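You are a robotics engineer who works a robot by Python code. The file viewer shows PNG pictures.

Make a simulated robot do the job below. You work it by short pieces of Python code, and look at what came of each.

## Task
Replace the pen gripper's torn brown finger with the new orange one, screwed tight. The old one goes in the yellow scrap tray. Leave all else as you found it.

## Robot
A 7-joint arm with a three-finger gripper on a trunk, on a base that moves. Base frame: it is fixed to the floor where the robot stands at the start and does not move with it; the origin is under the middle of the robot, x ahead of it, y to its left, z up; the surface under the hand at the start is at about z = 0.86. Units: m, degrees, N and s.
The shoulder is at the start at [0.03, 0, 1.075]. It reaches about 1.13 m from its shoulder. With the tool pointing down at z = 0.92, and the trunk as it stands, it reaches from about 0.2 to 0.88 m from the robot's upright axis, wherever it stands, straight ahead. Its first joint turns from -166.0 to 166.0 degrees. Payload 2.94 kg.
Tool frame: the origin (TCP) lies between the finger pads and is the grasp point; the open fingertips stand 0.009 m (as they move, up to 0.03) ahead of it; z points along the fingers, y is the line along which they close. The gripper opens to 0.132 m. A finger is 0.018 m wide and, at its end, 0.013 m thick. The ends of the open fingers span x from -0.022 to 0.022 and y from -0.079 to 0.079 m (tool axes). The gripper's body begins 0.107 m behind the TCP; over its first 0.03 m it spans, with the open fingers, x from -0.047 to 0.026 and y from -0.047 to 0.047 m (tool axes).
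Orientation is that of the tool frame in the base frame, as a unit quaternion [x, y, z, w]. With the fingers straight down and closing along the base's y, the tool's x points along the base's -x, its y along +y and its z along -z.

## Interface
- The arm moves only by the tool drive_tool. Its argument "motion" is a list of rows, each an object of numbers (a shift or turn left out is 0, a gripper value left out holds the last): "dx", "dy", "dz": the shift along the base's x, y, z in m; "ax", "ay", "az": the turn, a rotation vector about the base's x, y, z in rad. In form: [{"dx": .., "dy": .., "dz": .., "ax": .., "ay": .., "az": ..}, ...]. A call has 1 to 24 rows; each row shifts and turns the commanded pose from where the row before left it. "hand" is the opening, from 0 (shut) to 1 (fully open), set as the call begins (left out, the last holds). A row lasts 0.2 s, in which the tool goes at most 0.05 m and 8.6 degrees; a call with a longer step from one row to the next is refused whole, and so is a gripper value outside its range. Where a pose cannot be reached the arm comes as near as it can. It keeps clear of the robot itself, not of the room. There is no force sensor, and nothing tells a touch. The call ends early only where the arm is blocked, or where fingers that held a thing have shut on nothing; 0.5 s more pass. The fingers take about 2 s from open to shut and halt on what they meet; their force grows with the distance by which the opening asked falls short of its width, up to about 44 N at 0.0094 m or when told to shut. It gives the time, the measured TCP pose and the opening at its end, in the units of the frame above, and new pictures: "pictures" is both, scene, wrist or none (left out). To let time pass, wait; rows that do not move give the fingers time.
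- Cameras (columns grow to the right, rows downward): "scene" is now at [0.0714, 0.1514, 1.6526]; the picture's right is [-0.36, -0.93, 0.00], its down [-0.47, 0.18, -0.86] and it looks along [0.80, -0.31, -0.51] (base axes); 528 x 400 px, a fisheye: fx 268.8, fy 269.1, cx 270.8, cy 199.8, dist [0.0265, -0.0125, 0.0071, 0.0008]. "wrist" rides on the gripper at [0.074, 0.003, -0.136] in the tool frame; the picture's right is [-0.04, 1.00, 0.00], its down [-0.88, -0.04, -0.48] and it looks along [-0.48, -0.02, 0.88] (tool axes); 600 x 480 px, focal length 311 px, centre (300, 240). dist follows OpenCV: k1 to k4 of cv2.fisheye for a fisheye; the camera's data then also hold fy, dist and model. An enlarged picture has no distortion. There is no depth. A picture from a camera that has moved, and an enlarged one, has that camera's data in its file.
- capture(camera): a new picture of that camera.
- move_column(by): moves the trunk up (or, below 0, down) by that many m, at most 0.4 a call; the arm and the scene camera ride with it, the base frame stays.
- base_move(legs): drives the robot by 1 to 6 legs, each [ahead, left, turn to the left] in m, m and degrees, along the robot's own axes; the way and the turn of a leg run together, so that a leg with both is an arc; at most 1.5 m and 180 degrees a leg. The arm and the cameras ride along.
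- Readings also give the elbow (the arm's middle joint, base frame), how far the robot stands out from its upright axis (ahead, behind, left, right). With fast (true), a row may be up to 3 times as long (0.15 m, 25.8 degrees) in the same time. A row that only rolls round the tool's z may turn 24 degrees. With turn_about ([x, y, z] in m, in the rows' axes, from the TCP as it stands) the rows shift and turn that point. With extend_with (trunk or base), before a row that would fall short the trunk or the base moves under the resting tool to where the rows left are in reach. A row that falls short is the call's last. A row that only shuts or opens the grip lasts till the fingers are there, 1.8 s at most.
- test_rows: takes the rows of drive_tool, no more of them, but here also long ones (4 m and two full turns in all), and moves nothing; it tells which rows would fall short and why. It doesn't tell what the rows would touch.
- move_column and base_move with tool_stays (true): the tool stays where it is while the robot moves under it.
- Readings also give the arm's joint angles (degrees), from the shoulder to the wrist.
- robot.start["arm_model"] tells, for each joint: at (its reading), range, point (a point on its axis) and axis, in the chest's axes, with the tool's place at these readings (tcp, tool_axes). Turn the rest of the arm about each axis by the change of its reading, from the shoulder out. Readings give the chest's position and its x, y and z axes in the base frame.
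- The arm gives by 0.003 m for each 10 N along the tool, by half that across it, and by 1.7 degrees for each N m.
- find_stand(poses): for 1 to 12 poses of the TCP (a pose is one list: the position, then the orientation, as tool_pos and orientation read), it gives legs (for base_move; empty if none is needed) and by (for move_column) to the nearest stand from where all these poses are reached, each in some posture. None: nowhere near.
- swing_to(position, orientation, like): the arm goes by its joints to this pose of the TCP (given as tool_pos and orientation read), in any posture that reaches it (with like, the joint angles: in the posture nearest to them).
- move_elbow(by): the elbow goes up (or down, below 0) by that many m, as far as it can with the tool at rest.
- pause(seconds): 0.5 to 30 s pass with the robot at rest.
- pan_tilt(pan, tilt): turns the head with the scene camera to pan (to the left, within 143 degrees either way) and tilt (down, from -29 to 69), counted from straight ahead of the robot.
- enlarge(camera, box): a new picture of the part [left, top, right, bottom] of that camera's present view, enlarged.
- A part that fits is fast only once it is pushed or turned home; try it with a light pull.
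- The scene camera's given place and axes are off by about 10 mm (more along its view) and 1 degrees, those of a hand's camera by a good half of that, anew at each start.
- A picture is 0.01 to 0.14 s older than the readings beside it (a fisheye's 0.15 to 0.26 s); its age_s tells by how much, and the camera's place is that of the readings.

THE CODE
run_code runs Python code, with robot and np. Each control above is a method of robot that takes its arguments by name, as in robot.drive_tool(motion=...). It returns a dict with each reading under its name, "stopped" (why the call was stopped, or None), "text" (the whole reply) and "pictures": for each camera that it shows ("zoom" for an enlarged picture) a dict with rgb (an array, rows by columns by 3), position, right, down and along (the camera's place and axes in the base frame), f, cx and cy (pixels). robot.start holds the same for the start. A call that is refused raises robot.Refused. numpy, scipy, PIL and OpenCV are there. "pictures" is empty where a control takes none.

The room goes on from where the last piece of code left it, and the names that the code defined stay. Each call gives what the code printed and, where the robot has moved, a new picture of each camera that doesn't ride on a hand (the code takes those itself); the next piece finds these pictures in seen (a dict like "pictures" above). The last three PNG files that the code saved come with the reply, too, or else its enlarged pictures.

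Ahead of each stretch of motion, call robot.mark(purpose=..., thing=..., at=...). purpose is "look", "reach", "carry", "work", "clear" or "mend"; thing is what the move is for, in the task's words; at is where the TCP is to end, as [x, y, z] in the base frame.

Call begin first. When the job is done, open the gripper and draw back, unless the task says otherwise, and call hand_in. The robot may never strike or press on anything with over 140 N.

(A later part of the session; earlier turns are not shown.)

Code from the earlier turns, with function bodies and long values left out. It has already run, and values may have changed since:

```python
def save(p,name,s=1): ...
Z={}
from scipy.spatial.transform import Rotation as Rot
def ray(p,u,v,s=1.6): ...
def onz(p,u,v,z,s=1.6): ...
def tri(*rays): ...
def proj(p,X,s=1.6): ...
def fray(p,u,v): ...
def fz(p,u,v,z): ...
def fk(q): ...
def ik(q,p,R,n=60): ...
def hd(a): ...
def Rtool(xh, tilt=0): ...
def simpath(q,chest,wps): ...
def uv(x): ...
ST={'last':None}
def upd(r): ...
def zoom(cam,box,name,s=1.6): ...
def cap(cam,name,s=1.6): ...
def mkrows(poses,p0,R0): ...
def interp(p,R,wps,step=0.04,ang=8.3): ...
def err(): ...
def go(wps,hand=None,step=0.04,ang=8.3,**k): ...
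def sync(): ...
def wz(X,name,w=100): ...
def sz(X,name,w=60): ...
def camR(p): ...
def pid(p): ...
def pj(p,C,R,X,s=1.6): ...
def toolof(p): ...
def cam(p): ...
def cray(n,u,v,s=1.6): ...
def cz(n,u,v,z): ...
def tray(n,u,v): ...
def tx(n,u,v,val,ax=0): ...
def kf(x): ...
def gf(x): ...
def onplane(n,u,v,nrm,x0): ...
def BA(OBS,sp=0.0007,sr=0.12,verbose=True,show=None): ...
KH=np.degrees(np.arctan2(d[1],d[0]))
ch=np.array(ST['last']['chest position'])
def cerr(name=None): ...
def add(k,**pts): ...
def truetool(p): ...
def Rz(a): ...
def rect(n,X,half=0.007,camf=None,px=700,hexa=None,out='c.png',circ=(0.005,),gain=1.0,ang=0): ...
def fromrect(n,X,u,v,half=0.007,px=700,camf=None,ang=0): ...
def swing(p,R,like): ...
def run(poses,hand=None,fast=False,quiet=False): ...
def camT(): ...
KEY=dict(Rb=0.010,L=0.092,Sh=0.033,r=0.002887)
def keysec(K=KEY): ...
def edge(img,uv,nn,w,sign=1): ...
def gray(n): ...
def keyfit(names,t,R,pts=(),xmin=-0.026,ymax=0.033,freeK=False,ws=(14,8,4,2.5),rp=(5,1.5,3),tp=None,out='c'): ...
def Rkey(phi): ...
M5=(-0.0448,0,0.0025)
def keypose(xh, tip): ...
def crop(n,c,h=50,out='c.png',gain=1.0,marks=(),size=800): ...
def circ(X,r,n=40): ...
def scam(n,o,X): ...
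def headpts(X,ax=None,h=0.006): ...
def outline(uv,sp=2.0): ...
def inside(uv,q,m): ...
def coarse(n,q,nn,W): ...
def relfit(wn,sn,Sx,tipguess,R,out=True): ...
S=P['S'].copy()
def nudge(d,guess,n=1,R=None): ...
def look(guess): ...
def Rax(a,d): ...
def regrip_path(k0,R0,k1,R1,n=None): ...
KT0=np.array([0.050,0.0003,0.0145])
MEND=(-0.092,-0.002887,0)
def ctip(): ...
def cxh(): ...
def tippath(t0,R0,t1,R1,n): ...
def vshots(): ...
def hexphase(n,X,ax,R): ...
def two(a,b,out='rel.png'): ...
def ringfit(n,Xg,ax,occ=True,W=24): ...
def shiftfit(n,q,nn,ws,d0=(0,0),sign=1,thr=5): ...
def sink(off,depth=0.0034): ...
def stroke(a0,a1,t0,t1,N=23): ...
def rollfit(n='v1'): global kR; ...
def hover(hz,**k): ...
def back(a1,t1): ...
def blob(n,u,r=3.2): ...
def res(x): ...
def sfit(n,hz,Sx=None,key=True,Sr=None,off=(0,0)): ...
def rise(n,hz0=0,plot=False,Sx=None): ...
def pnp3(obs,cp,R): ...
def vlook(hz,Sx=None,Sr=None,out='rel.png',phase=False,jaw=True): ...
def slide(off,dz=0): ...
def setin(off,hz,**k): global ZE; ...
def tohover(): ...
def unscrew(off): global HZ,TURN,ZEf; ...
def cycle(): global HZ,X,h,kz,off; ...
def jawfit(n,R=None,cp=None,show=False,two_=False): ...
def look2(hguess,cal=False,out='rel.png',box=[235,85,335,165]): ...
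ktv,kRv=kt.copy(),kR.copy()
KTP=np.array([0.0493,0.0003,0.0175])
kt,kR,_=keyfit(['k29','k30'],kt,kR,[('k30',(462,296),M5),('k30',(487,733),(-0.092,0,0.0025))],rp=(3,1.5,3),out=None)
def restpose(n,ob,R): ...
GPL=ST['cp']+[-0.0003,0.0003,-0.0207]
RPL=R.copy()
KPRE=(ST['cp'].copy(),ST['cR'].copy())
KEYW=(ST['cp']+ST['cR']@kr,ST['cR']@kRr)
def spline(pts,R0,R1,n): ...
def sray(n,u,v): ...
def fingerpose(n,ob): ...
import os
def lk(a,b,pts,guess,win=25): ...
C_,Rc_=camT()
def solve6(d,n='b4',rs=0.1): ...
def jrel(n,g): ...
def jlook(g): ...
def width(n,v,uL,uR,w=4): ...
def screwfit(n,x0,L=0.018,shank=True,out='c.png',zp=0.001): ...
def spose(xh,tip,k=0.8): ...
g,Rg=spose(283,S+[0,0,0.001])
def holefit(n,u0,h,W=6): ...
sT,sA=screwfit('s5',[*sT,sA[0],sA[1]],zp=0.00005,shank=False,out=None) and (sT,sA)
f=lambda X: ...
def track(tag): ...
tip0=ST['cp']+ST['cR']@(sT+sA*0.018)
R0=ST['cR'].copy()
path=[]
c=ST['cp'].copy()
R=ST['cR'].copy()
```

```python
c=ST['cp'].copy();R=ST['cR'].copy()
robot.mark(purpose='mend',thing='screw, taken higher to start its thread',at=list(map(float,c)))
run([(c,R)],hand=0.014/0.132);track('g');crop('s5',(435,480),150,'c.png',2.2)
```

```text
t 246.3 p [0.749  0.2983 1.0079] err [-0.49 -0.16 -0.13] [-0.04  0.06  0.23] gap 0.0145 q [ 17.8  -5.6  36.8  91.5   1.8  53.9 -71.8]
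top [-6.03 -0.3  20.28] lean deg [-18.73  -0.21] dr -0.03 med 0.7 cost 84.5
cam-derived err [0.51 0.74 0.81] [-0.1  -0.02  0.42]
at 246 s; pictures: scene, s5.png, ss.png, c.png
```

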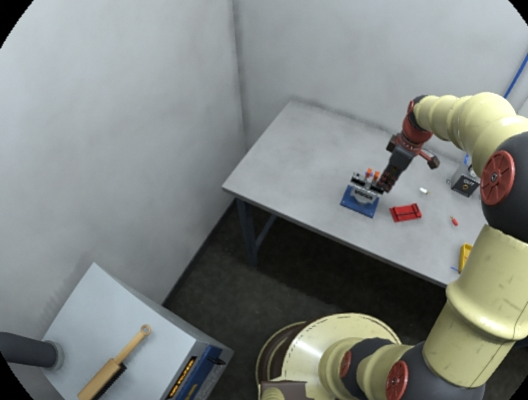

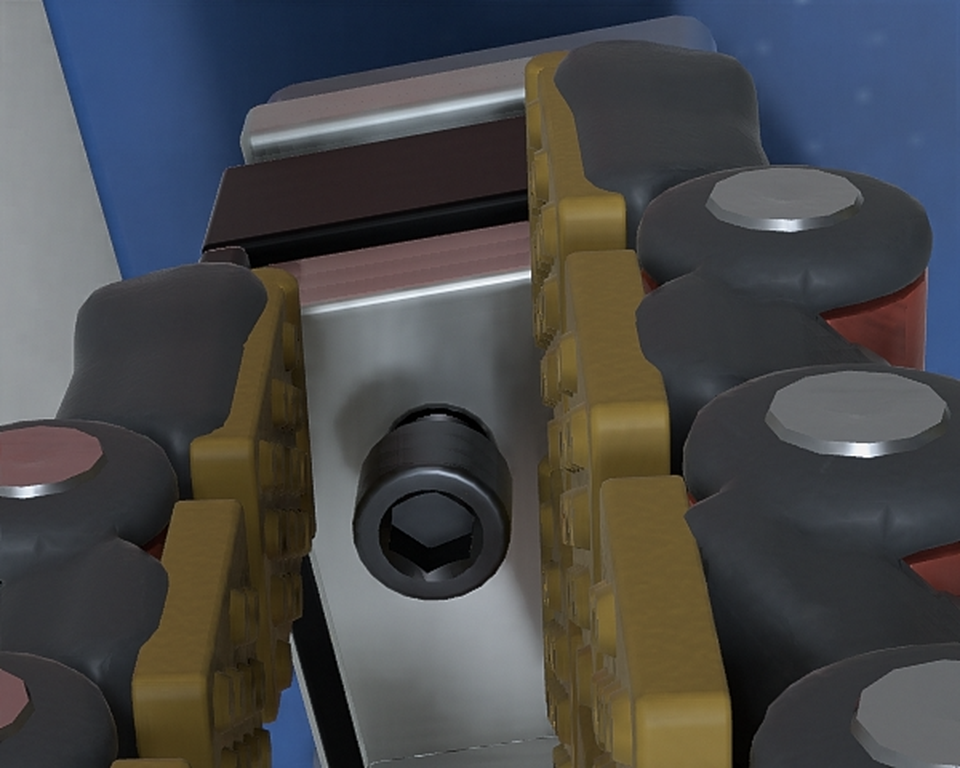

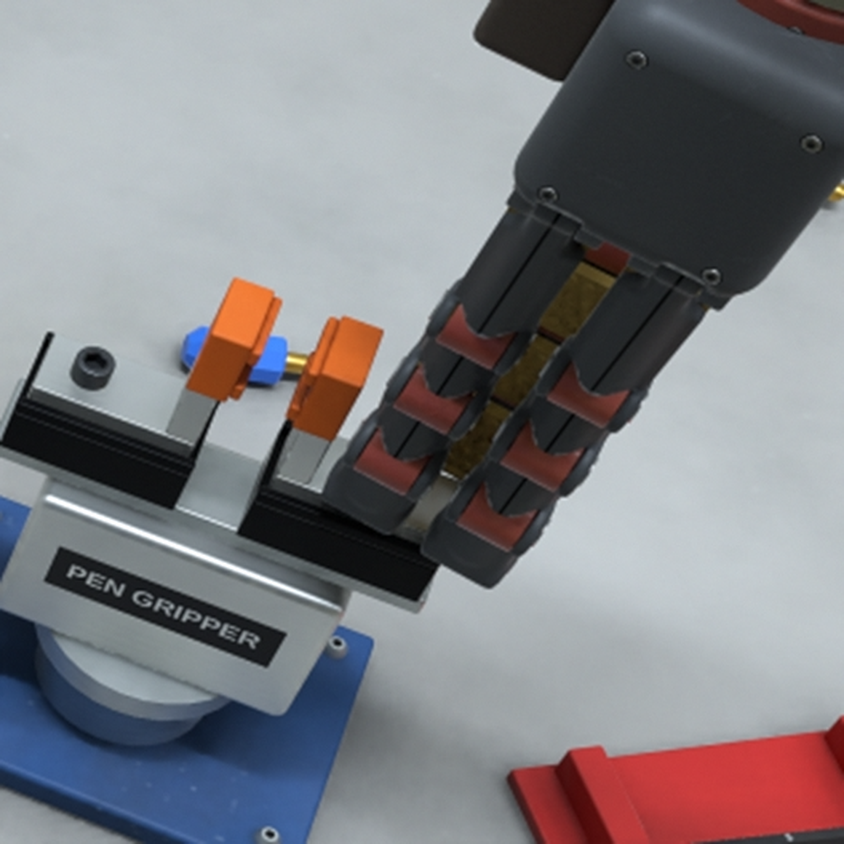

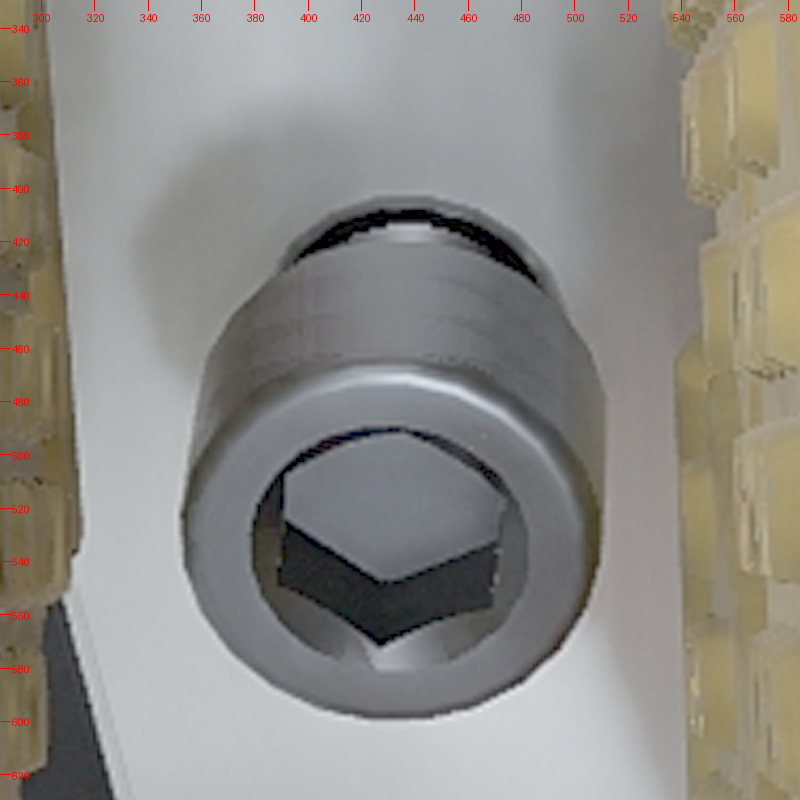

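```python
hT=tx('s5',430.5,535,0.023,2);print(hT*1e3);HW=ST['cp']+ST['cR']@hT;print((HW-S)*1e3)
k1=np.array([-0.0066,-0.0001,0.0222]);R0=ST['cR'].copy();R1=Rtool(282,0);rv=Rot.from_matrix(R1@R0.T).as_rotvec();path=[]
for u in (0.12,0.28,0.44,0.6,0.76,0.9,1,1):
    R=Rot.from_rotvec(rv*u).as_matrix()@R0;path.append((HW-R@(hT+(k1-hT)*u),R))
run(path);zoom('wrist',[250,175,350,255],'s5');cerr('s5');sz(S+[0,0,0.015],'ss',60);crop('s5',(435,480),150,'c.png',2.2,[pj(Z['s5'],C_,Rc_,k1)])
```

```text
[-6.6123  0.3212 23.    ]
[0.0881 0.4305 2.2613]
t 248.5 p [0.7556 0.2972 1.0071] err [-0.26 -0.44 -0.43] [-0.    0.    0.18] gap 0.0145 q [  17.    -2.3   35.5   88.8    0.1   57.7 -119. ]
cam-derived err [ 0.33 -0.2   0.59] [-0.05 -0.07  0.37]
at 249 s; pictures: scene, s5.png, ss.png, c.png
```

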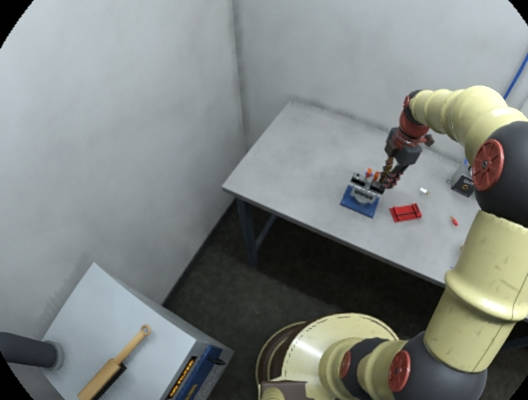

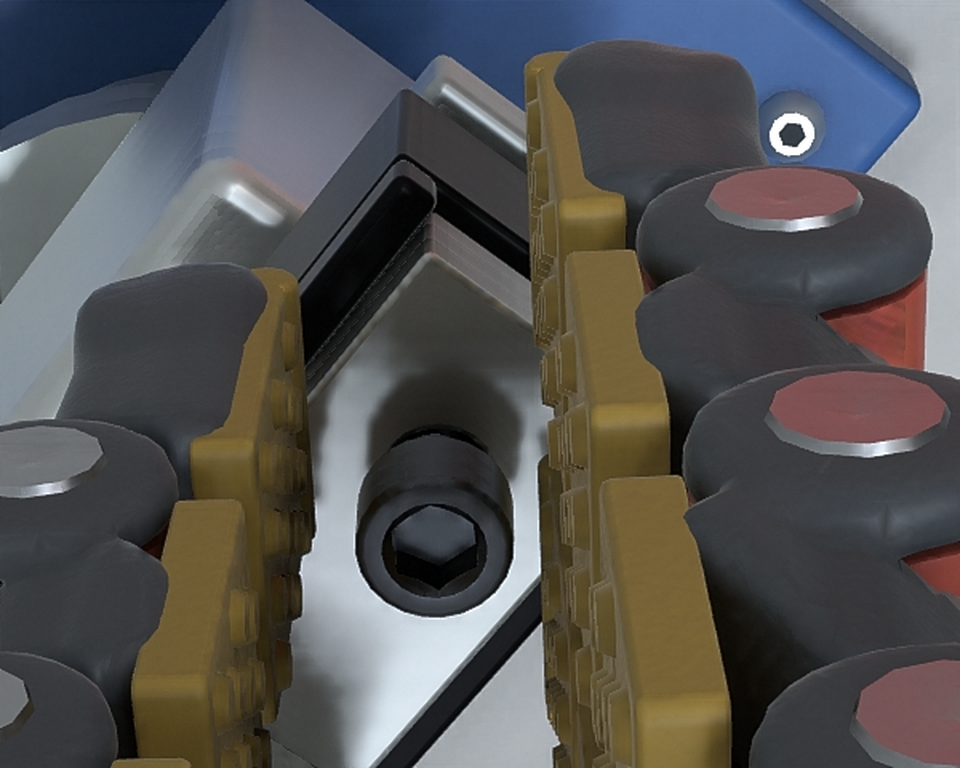

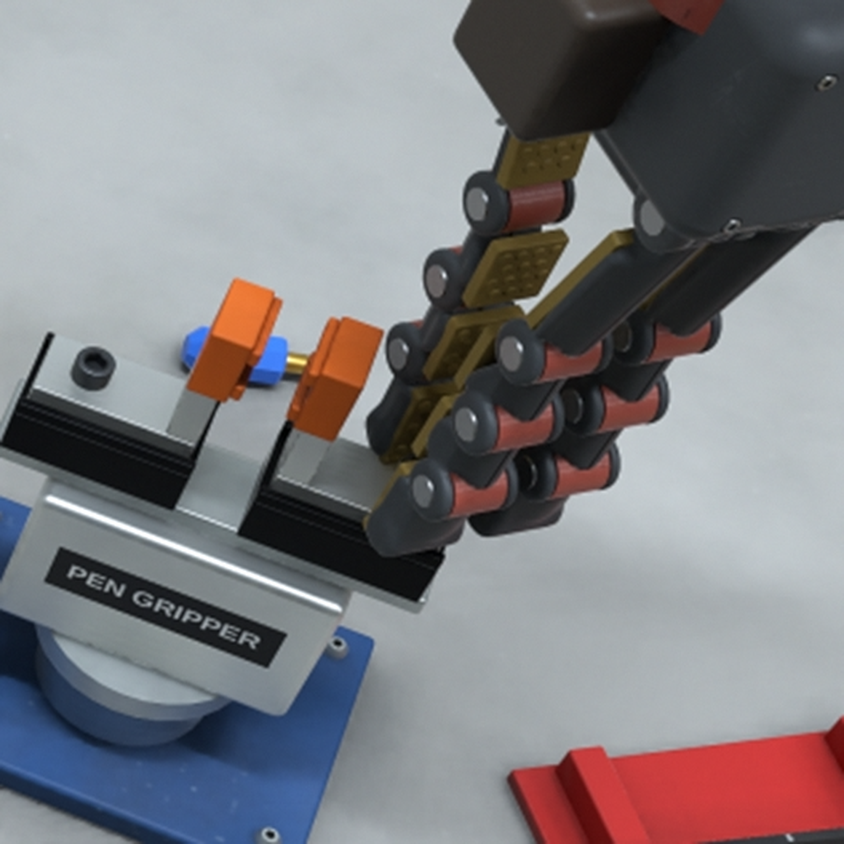

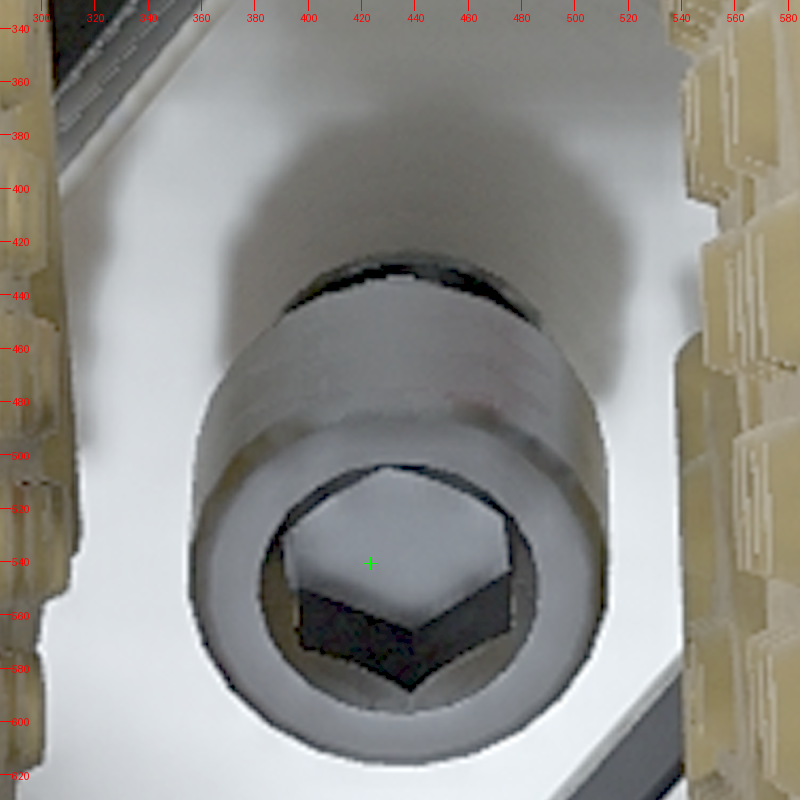

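```python
c=ST['cp'].copy();d=R1@np.array([-0.0005,0.0006,0])
robot.mark(purpose='reach',thing='screw of the new finger',at=list(map(float,c+d)))
run([(c+d,R1),(c+d,R1),(c+d,R1),(c+d,R1)],hand=0.005/0.132)
zoom('wrist',[250,175,350,255],'s5');cerr('s5');crop('s5',(435,480),150,'c.png',2.2,[pj(Z['s5'],C_,Rc_,k1)])
```

```text
t 250.1 p [0.7563 0.2966 1.0068] err [ 1.13 -1.4  -0.73] [-0.09  0.07  0.18] gap 0.0095 q [  16.9   -2.3   35.6   88.9    0.    57.6 -118.9]
cam-derived err [ 0.41  1.29 -0.75] [-0.02  0.01  0.39]
at 250 s; pictures: scene, s5.png, c.png
```

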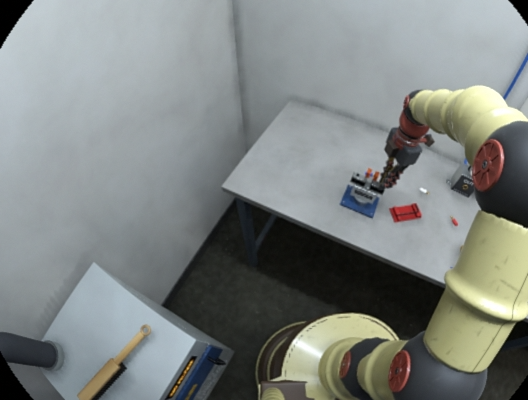

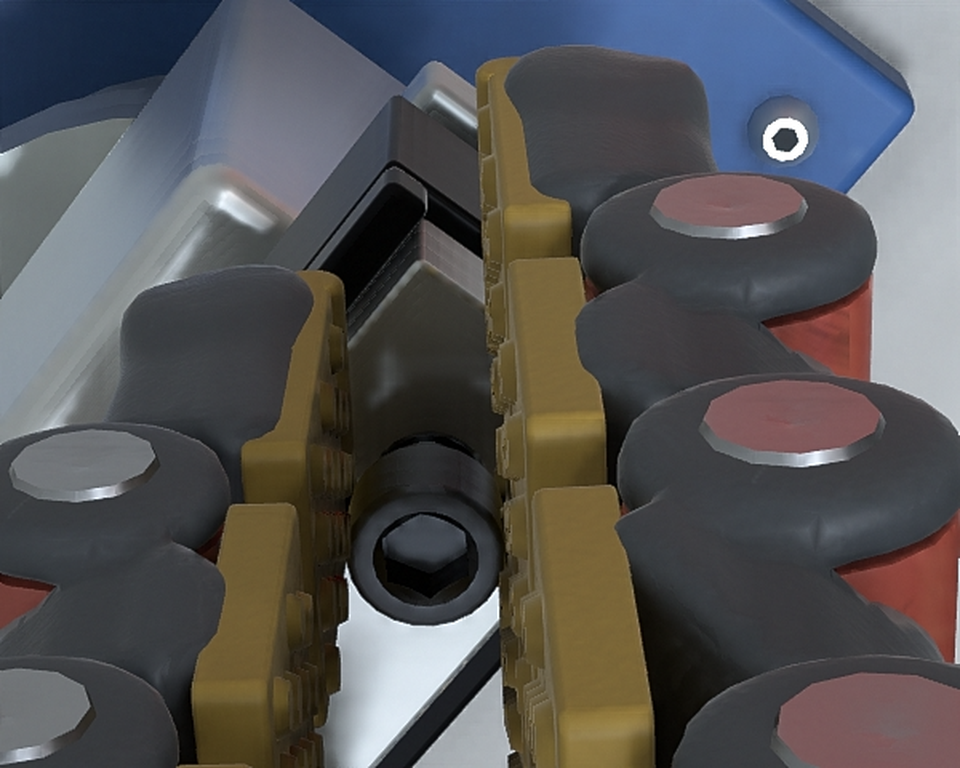

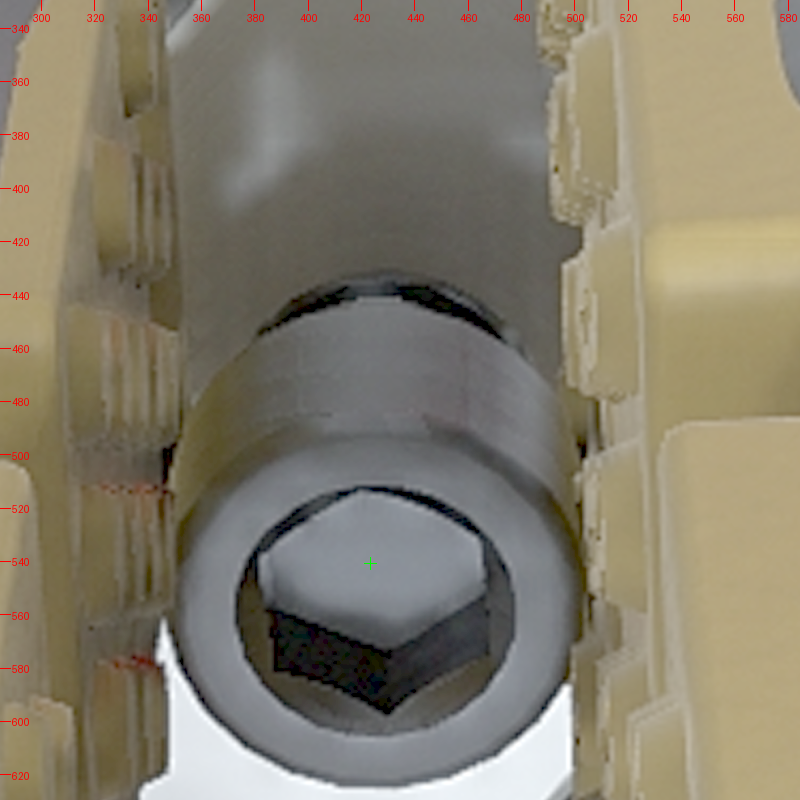

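```python
hT=tx('s5',425,559,0.0215,2);print(hT*1e3);HW=ST['cp']+ST['cR']@hT;print((HW-S)*1e3)
path=[]
for u,z in zip((0.0,0.12,0.28,0.45,0.62,0.78,0.92,1,1),(0.8,1.2,1.3,1.3,1.4,1.4,1.4,1.4,1.4)):
    R=Rz(-48*u)@R1;path.append((HW-[0,0,z/1e3]-R@hT,R))
robot.mark(purpose='work',thing='screw of the new finger, started by hand',at=list(map(float,path[-1][0])))
run(path);zoom('wrist',[250,175,350,255],'s5');cerr('s5');crop('s5',(435,480),150,'c.png',2.2,[pj(Z['s5'],C_,Rc_,hT)]);Z['s5h']=Z['s5']
c=ST['cp'].copy();R=ST['cR'].copy()
run([(c+[0,0,0.002],R),(c+[0,0,0.0038],R),(c+[0,0,0.0038],R)]);zoom('wrist',[250,175,350,255],'s6');cerr('s6')
print(lk('s5h','s6',[(240,220,25,25),(410,320,25,20),(425,559,60,55)],[(0,-6),(0,-6),(0,0)]))
```

```text
[-7.498  -0.0504 21.5   ]
[-0.8381  1.6629  2.9613]
t 252.0 p [0.7489 0.2982 1.0065] err [-0.31 -1.11  0.37] [-0.1  -0.31  0.36] gap 0.0095 q [ 17.   -3.1  35.6  90.    0.   57.  -71.1]
cam-derived err [ 1.28 -1.19  0.49] [-0.29 -0.28  0.38]
t 252.7 p [0.749  0.2983 1.0065] err [-0.21 -1.01 -3.43] [-0.2  -0.1   0.36] gap 0.0095 q [ 17.   -3.3  35.5  90.2  -0.1  57.1 -71.1]
cam-derived err [ 1.04 -0.45 -4.19] [-0.2  -0.06  0.41]
[[-1.5534  0.4247]
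 [-3.1383  0.4147]
 [-0.107  -0.0987]]
at 253 s; pictures: scene, s5.png, c.png, s6.png
```

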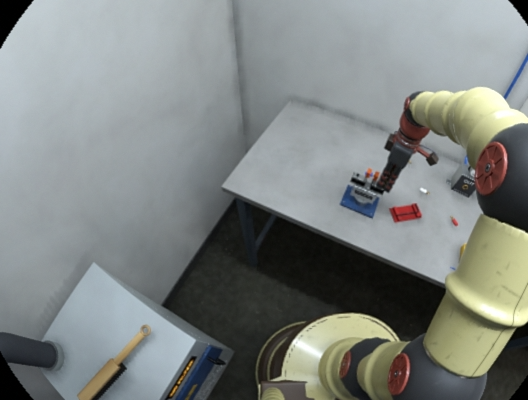

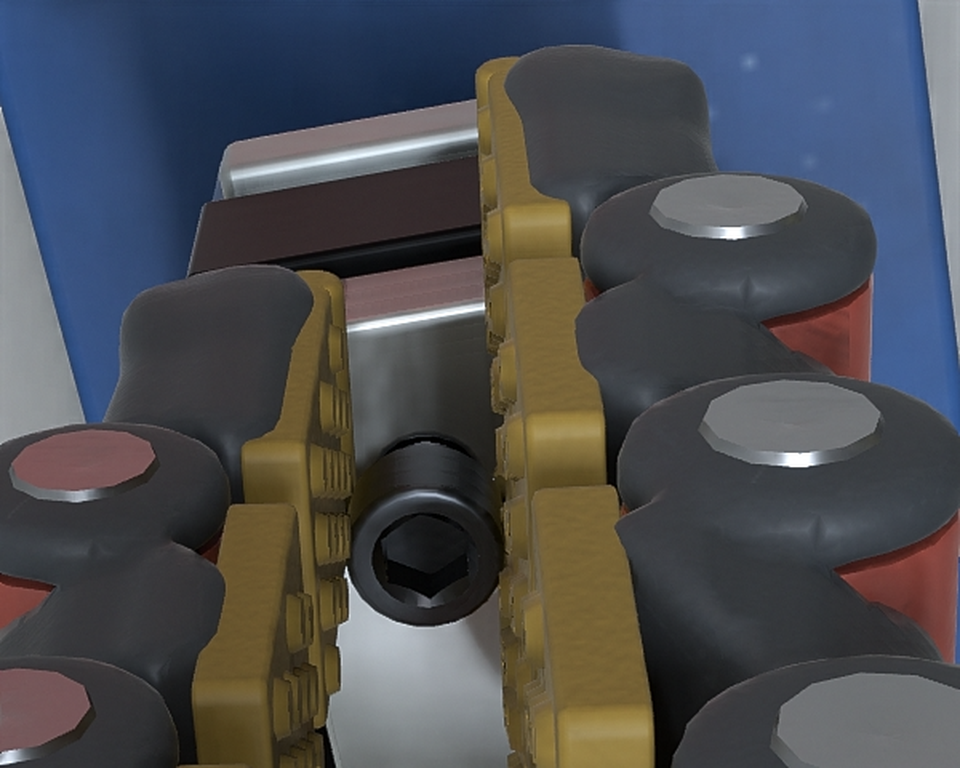

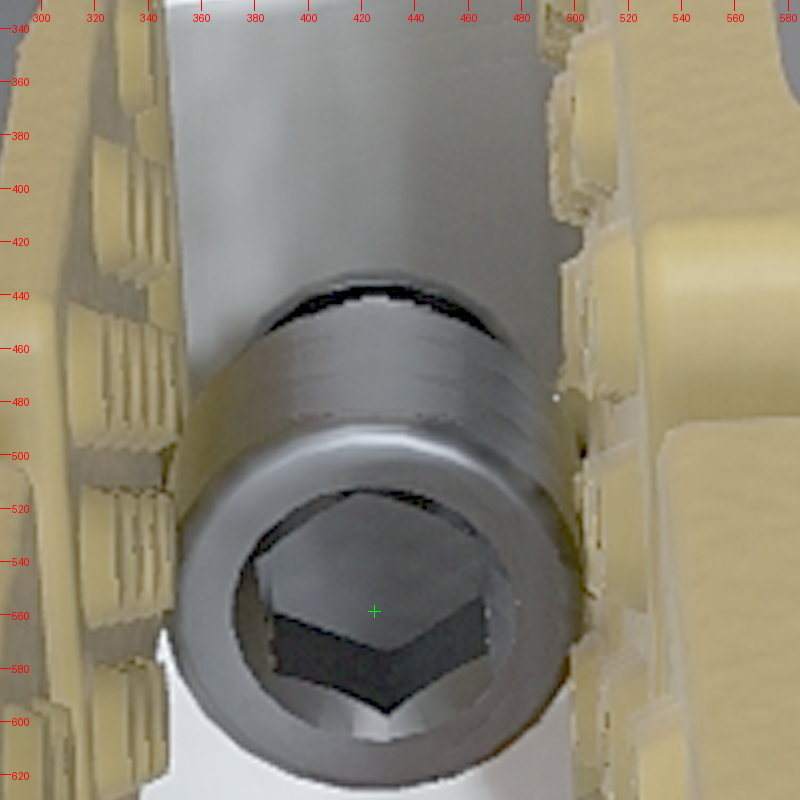

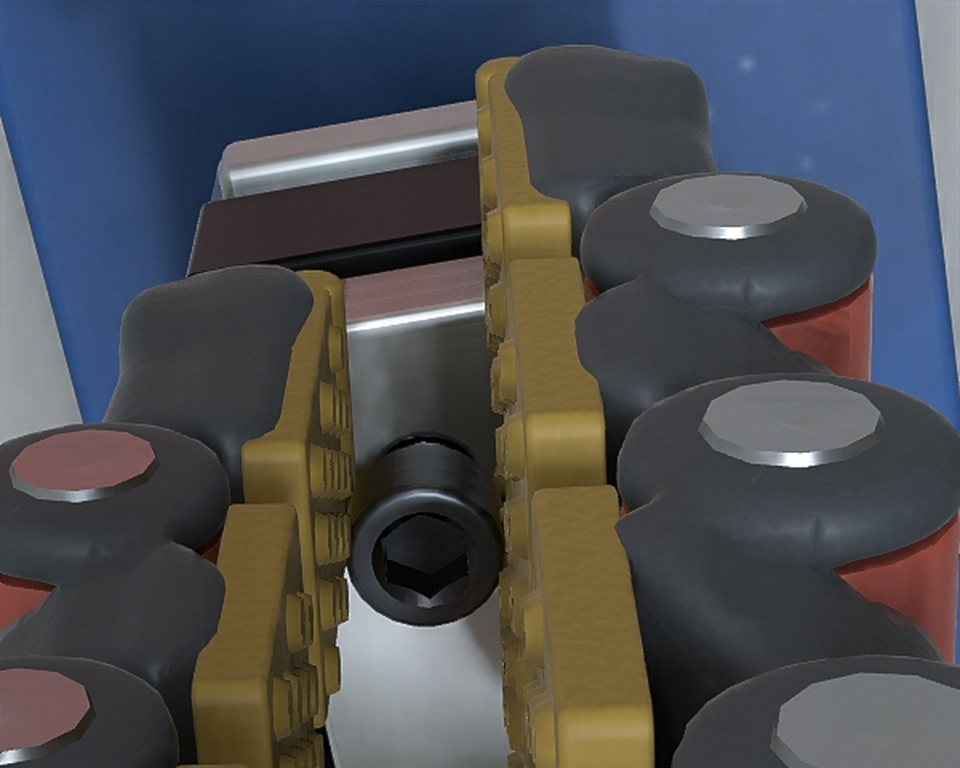

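```python
print('KPRE',KPRE,'\nKEYW',KEYW,'\nGPL',GPL,RPL,'\nKH',KH,'\nkt',kt,kR,'\nKT0',KT0,'KTP',KTP,'ktv',ktv,kRv,'M5',M5,'MEND',MEND,KEY)
print(ch)
print([ (k,np.round(v['tp'],3),round(v['f'])) for k,v in Z.items() if k[0] in 'kg' and 'tp' in v])
sz(GPL-[0,0,0.02],'ss',60)
```

```text
KPRE (array([0.7026, 0.1797, 0.9223]), array([[ 0.1287, -0.9646,  0.2303],
       [-0.9917, -0.1262,  0.0256],
       [ 0.0043, -0.2317, -0.9728]])) 
KEYW (array([0.7172, 0.1326, 0.8768]), array([[ 0.124 ,  0.9923, -0.0001],
       [-0.9923,  0.124 ,  0.0058],
       [ 0.0057, -0.0006,  1.    ]])) 
GPL [0.7095 0.1805 0.8931] [[ 0.1287 -0.9646  0.2303]
 [-0.9917 -0.1262  0.0256]
 [ 0.0043 -0.2317 -0.9728]] 
KH -82.76483884931984 
kt [0.0487 0.0003 0.0166] [[ 1.      0.0028  0.0043]
 [ 0.0037 -0.9728 -0.2317]
 [ 0.0036  0.2317 -0.9728]] 
KT0 [0.05   0.0003 0.0145] KTP [0.0493 0.0003 0.0175] ktv [0.0498 0.     0.0141] [[ 1.     -0.0009  0.0017]
 [ 0.0016 -0.0098 -1.    ]
 [ 0.0009  1.     -0.0098]] M5 (-0.0448, 0, 0.0025) MEND (-0.092, -0.002887, 0) {'Rb': 0.008, 'L': 0.092, 'Sh': 0.033, 'r': 0.002887}
[0.2248 0.4463 1.0734]
[('k2', array([0.685, 0.178, 1.217]), 1866), ('g4', array([0.685, 0.178, 1.217]), 1866), ('g5', array([0.685, 0.178, 1.217]), 1970), ('k3', array([0.685, 0.178, 1.217]), 1970), ('g6', array([0.693, 0.196, 1.15 ]), 1866), ('k4', array([0.693, 0.196, 1.15 ]), 1555), ('g7', array([0.693, 0.196, 1.15 ]), 1866), ('g8', array([0.683, 0.195, 1.072]), 1866), ('k5', array([0.683, 0.195, 1.072]), 1555), ('k6', array([0.683, 0.195, 1.072]), 1436), ('g9', array([0.683, 0.195, 1.072]), 1696), ('g10', array([0.683, 0.195, 1.072]), 1098), ('g11', array([0.674, 0.175, 0.934]), 1436), ('k7', array([0.674, 0.175, 0.934]), 778), ('g12', array([0.674, 0.175, 0.934]), 1866), ('k8', array([0.674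, 0.175, 0.934]), 1866), ('k9', array([0.674, 0.175, 0.934]), 1866), ('k10', array([0.698, 0.18 , 0.898]), 1244), ('k11', array([0.698, 0.18 , 0.898]), 1555), ('k12', array([0.698, 0.18 , 0.898]), 1970), ('k13', array([0.699, 0.181, 0.897]), 1244), ('k14', array([0.699, 0.181, 0.897]), 1555), ('k15', array([0.699, 0.181, 0.897]), 1970), ('k16', array([0.703, 0.181, 0.948]), 1244), ('k17', array([0.703, 0.181, 0.948]), 1244), ('k18', array([0.703, 0.181, 0.948]), 1959), ('g13', array([0.703, 0.181, 0.948]), 1866), ('k19', array([0.71 , 0.185, 0.913]), 1244), ('k20', array([0.71 , 0.185, 0.913]), 1555), ('k21', array([0.71 , 0.185, 0.913]), 1970), ('k22', array([0.714, 0.183, 0.895]), 1244), ('k23', array([0.714, 0.183, 0.895]), 1555), ('k24', array([0.714, 0.183, 0.895]), 1970), ('k25', array([0.716, 0.183, 0.901]), 1244), ('k26', array([0.716, 0.183, 0.901]), 1555), ('k27', array([0.716, 0.183, 0.901]), 1970), ('k28', array([0.789, 0.266, 1.017]), 1244), ('g14', array([0.79 , 0.265, 1.03 ]), 1866), ('g15', array([0.79 , 0.265, 1.03 ]), 1866), ('k29', array([0.827, 0.338, 1.052]), 1244), ('k30', array([0.827, 0.338, 1.052]), 1244), ('k31', array([0.79 , 0.267, 1.016]), 1244), ('k32', array([0.79 , 0.267, 1.016]), 1244), ('k33', array([0.704, 0.18 , 0.924]), 1244), ('k34', array([0.704, 0.18 , 0.924]), 1970), ('k35', array([0.704, 0.18 , 0.924]), 1244)]
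at 253 s; pictures: ss.png
```

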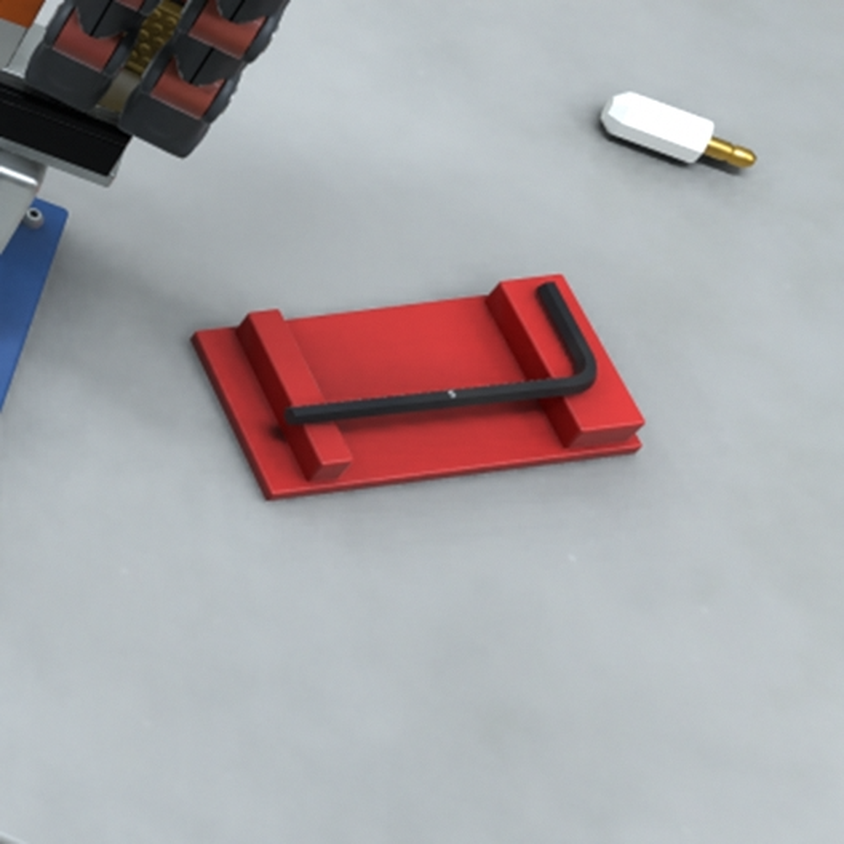

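```python
c=ST['cp'].copy();R=ST['cR'].copy()
robot.mark(purpose='clear',thing='screw of the new finger',at=list(map(float,c+[0,0,0.012])))
run([(c,R)],hand=0.0155/0.132)
zoom('wrist',[250,175,350,255],'s6');ax=R.T@[0,0,1.]
X,u,dr,m,mk=ringfit('s6',hT+[0,0,0.0035],ax,occ=False);PHS=hexphase('s6',X,ax,toolof(Z['s6'])[1]);print(X*1e3,u,m,'phase',PHS)
crop('s6',u,100,'c.png',2.2,mk+[pj(Z['s6'],C_,Rc_,X+np.array([R.T@hd(PHS+60*i)*0.003 for i in range(7)])+[0,0,0.0003])]);os.remove('s6.png')
robot.mark(purpose='reach',thing='hex key',at=list(map(float,GPL)))
g,Rg=KPRE
pts=[c+[0,0,0.009],c+hd(240)*0.022+[0,0,0.013],c*0.35+g*0.65+[0,0,0.038],g-Rg[:,2]*0.025,g]
path=[(c+[0,0,0.009],R)]+spline(pts,R,Rg,10);print(np.round([p for p,R in path],3))
run(path)
zoom('wrist',[200,55,350,175],'k36');zoom('wrist',[220,175,370,295],'k37')
```

```text
t 253.8 p [0.7487 0.2997 1.0096] err [-0.51  0.39 -0.33] [-0.26 -0.    0.36] gap 0.0154 q [ 16.9  -3.2  35.3  90.   -0.1  57.6 -71. ]
[-7.2361 -1.2205 25.    ] [406.7224 530.4055] 0.12738601794866322 phase -9.631151029188024
[[0.749 0.299 1.019]
 [0.743 0.29  1.022]
 [0.736 0.276 1.023]
 [0.731 0.26  1.018]
 [0.726 0.242 1.006]
 [0.719 0.222 0.991]
 [0.709 0.202 0.977]
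 [0.7   0.187 0.963]
 [0.697 0.179 0.948]
 [0.699 0.179 0.934]
 [0.703 0.18  0.922]]
t 257.0 p [0.7028 0.1797 0.9214] err [ 0.25 -0.02 -0.89] [-0.07  0.14  0.08] gap 0.0154 q [  35.5   -5.8   44.7   95.5   15.    36.4 -144.2]
at 257 s; pictures: scene, c.png, k36.png, k37.png
```

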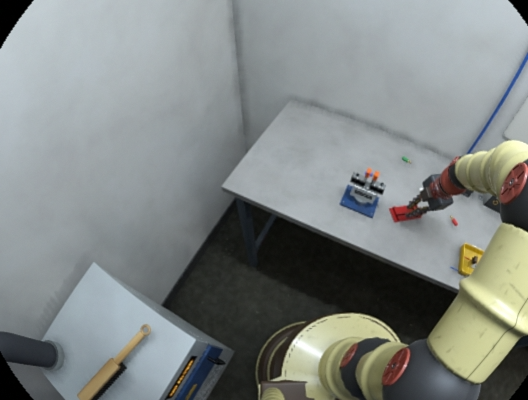

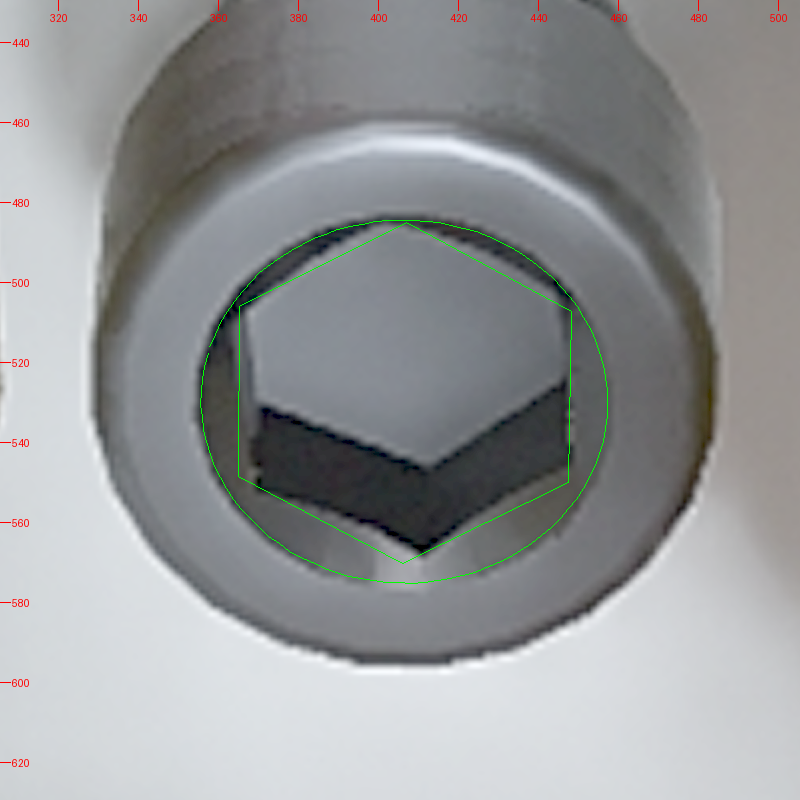

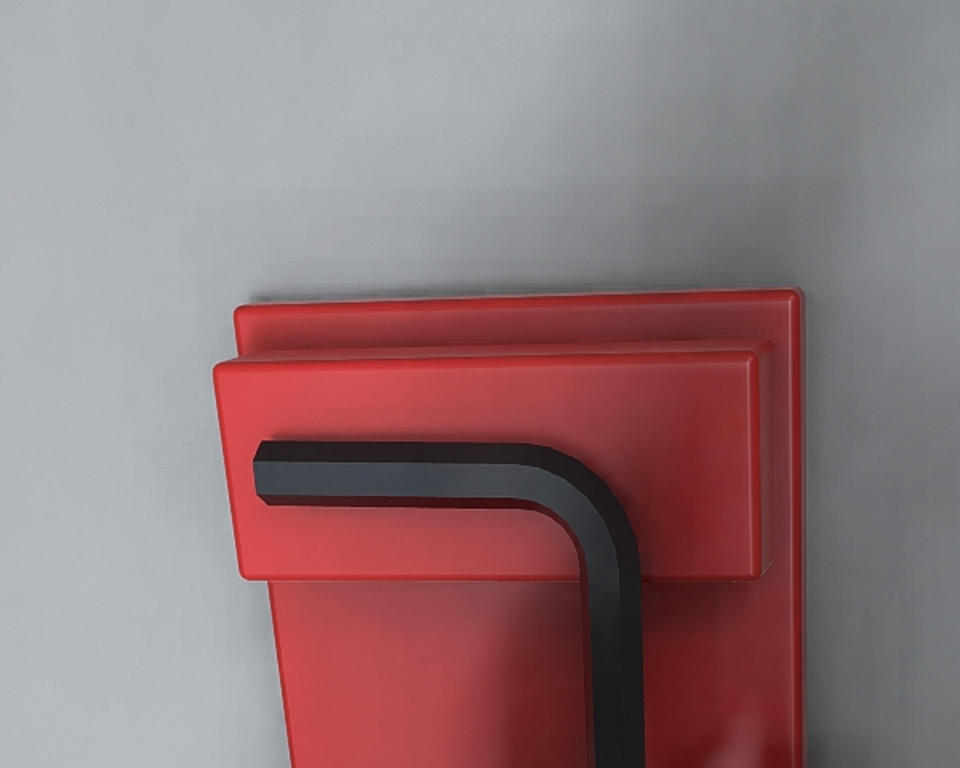

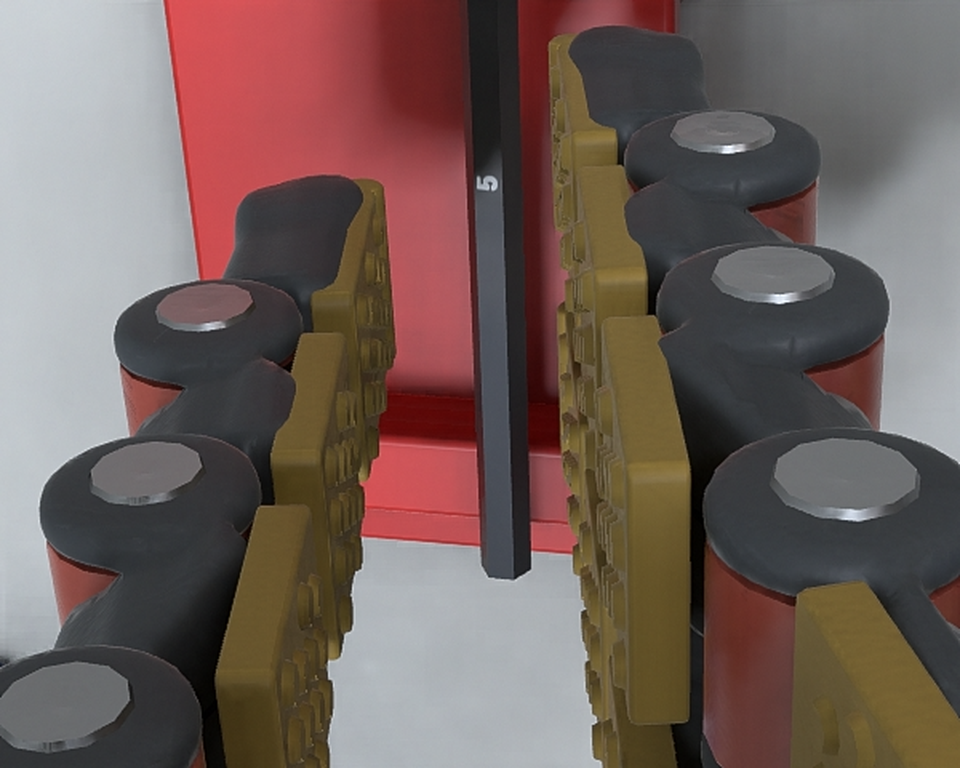

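```python
R6=toolof(Z['s6'])[1]
for z,pp in ((0.0256,[(370,552),(411,568),(448,545)]),(0.0285,[(370,531),(412,547),(447,525)])):
    Q=np.array([R6@tx('s6',*u,z,2) for u in pp]);zc=Q[:,0]+1j*Q[:,1]
    for sg in (1,-1):
        m=np.exp(1j*np.radians(sg*np.array([-60,0,60.])));so=np.linalg.lstsq(np.c_[m,np.ones(3)],zc,rcond=None);print(sg,np.degrees(np.angle(so[0][0])),abs(so[0][0]),so[1])
t0=ST['cR'].T@(KEYW[0]-ST['cp']);R0=ST['cR'].T@KEYW[1];print(t0*1e3)
t,R,_=keyfit(['k36','k37'],t0,R0,pts=[('k37',(487,184),M5),('k37',(505,579),(-0.092,0,0.0025))],xmin=-0.09)
print('world',ST['cp']+ST['cR']@t, ST['cR']@R)
```

```text
1 57.54397302124303 0.0028561829596852432 [0.]
-1 -122.24875561895952 0.002298260381880753 [0.]
1 57.25069663835034 0.002851318752656156 [0.]
-1 -123.60686265505193 0.0022988998905565435 [0.]
[48.4167  2.3654 46.3846]
key corner [47.3138  2.767  45.4108] tip [ 47.8554 -29.3342  53.0411] x [ 0.9999  0.0162 -0.0029] y [ 0.0164 -0.9728  0.2312] angle from z 76.63 med px 0.11 sd [0.03 0.02 0.26] [0.22 0.16 0.02] 
world [0.7164 0.1336 0.8777] [[ 0.1124  0.9937 -0.0009]
 [-0.9937  0.1124  0.0033]
 [ 0.0034  0.0005  1.    ]]
at 257 s; pictures: c0.png, c1.png
```

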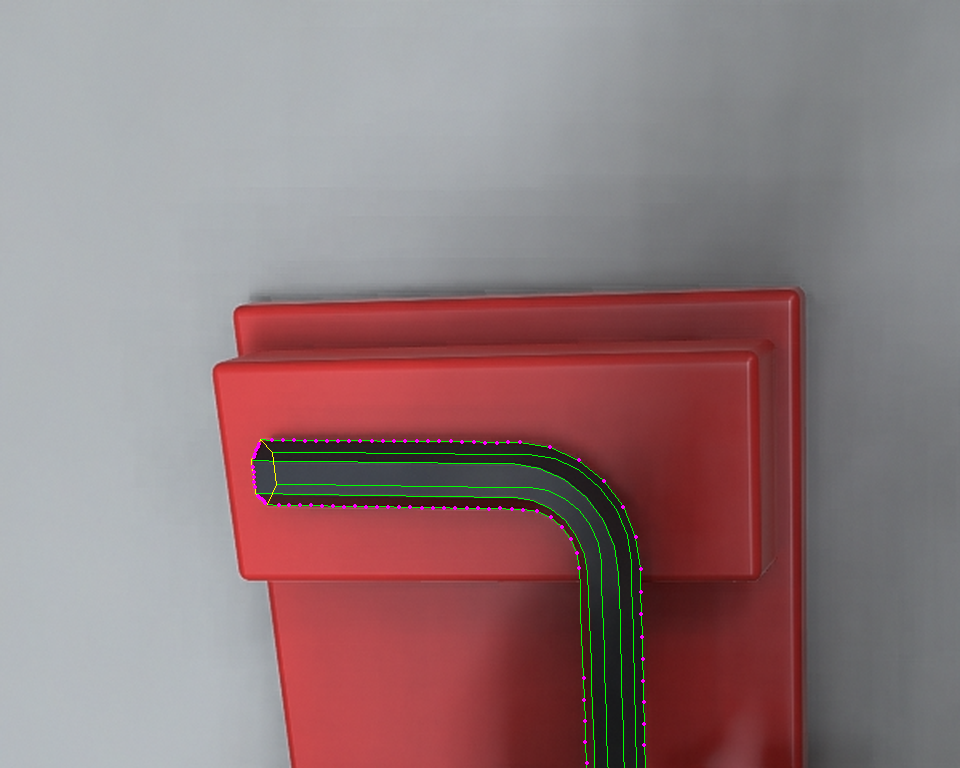

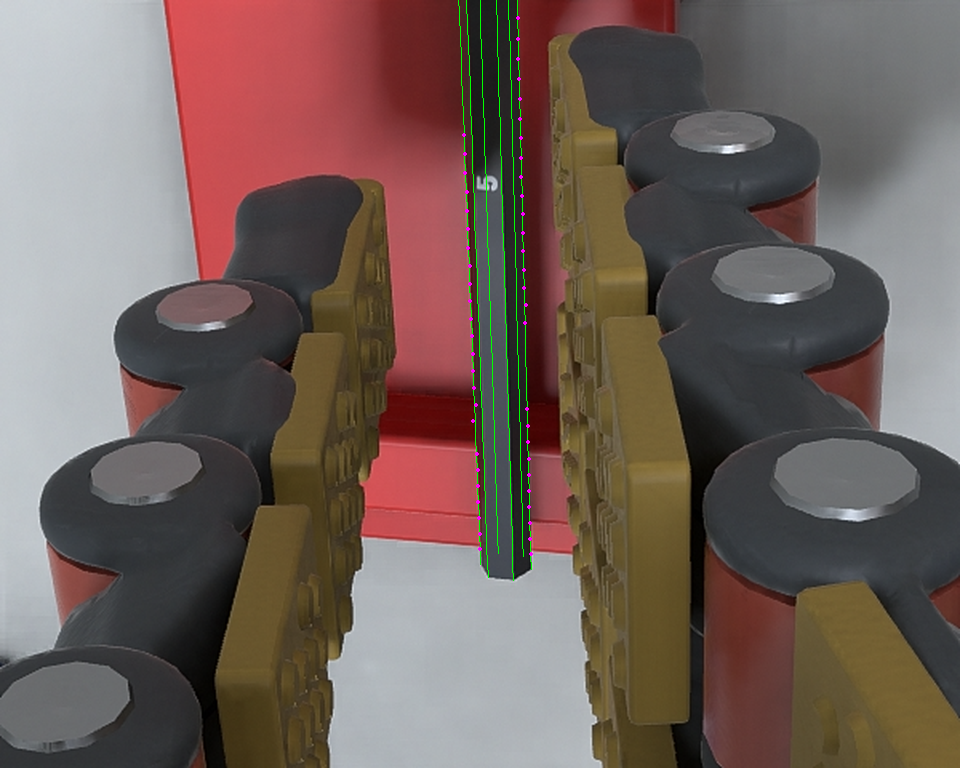

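```python
PHS=57.4;KEYW=(ST['cp']+ST['cR']@t, ST['cR']@R)
kg=np.array([0.0493,0.0002,0.0184]);pp=regrip_path(t,R,kg,Rkey(77.5),20)
run([pp[i] for i in (3,9,14,18,19)],hand=0.011/0.132)
zoom('wrist',[200,55,350,175],'k36');zoom('wrist',[220,175,370,295],'k37');cerr('k36')
print(pj(Z['k37'],C_,Rc_,kg+np.array([M5,(-0.092,0,0.0025)])@Rkey(77.5).T))
t,R,_=keyfit(['k36','k37'],kg,Rkey(77.5),xmin=-0.09)
```

```text
t 258.3 p [0.7063 0.1824 0.8954] err [-0.81  0.16 -0.12] [ 0.21  0.1  -0.01] gap 0.0105 q [  34.7   -3.6   46.    94.9   14.8   34.  -142.8]
cam-derived err [ 0.67  0.51 -1.16] [0.1  0.09 0.16]
[[464.6304 280.1985]
 [489.7528 715.0968]]
key corner [49.7439 -0.4688 18.2095] tip [ 49.678  -32.6633  25.4559] x [ 1.     -0.002   0.0001] y [-0.002  -0.9756  0.2196] angle from z 77.32 med px 0.06 sd [0.16 0.05 0.93] [0.74 0.6  0.03]
at 258 s; pictures: scene, k37.png, c0.png, c1.png
```

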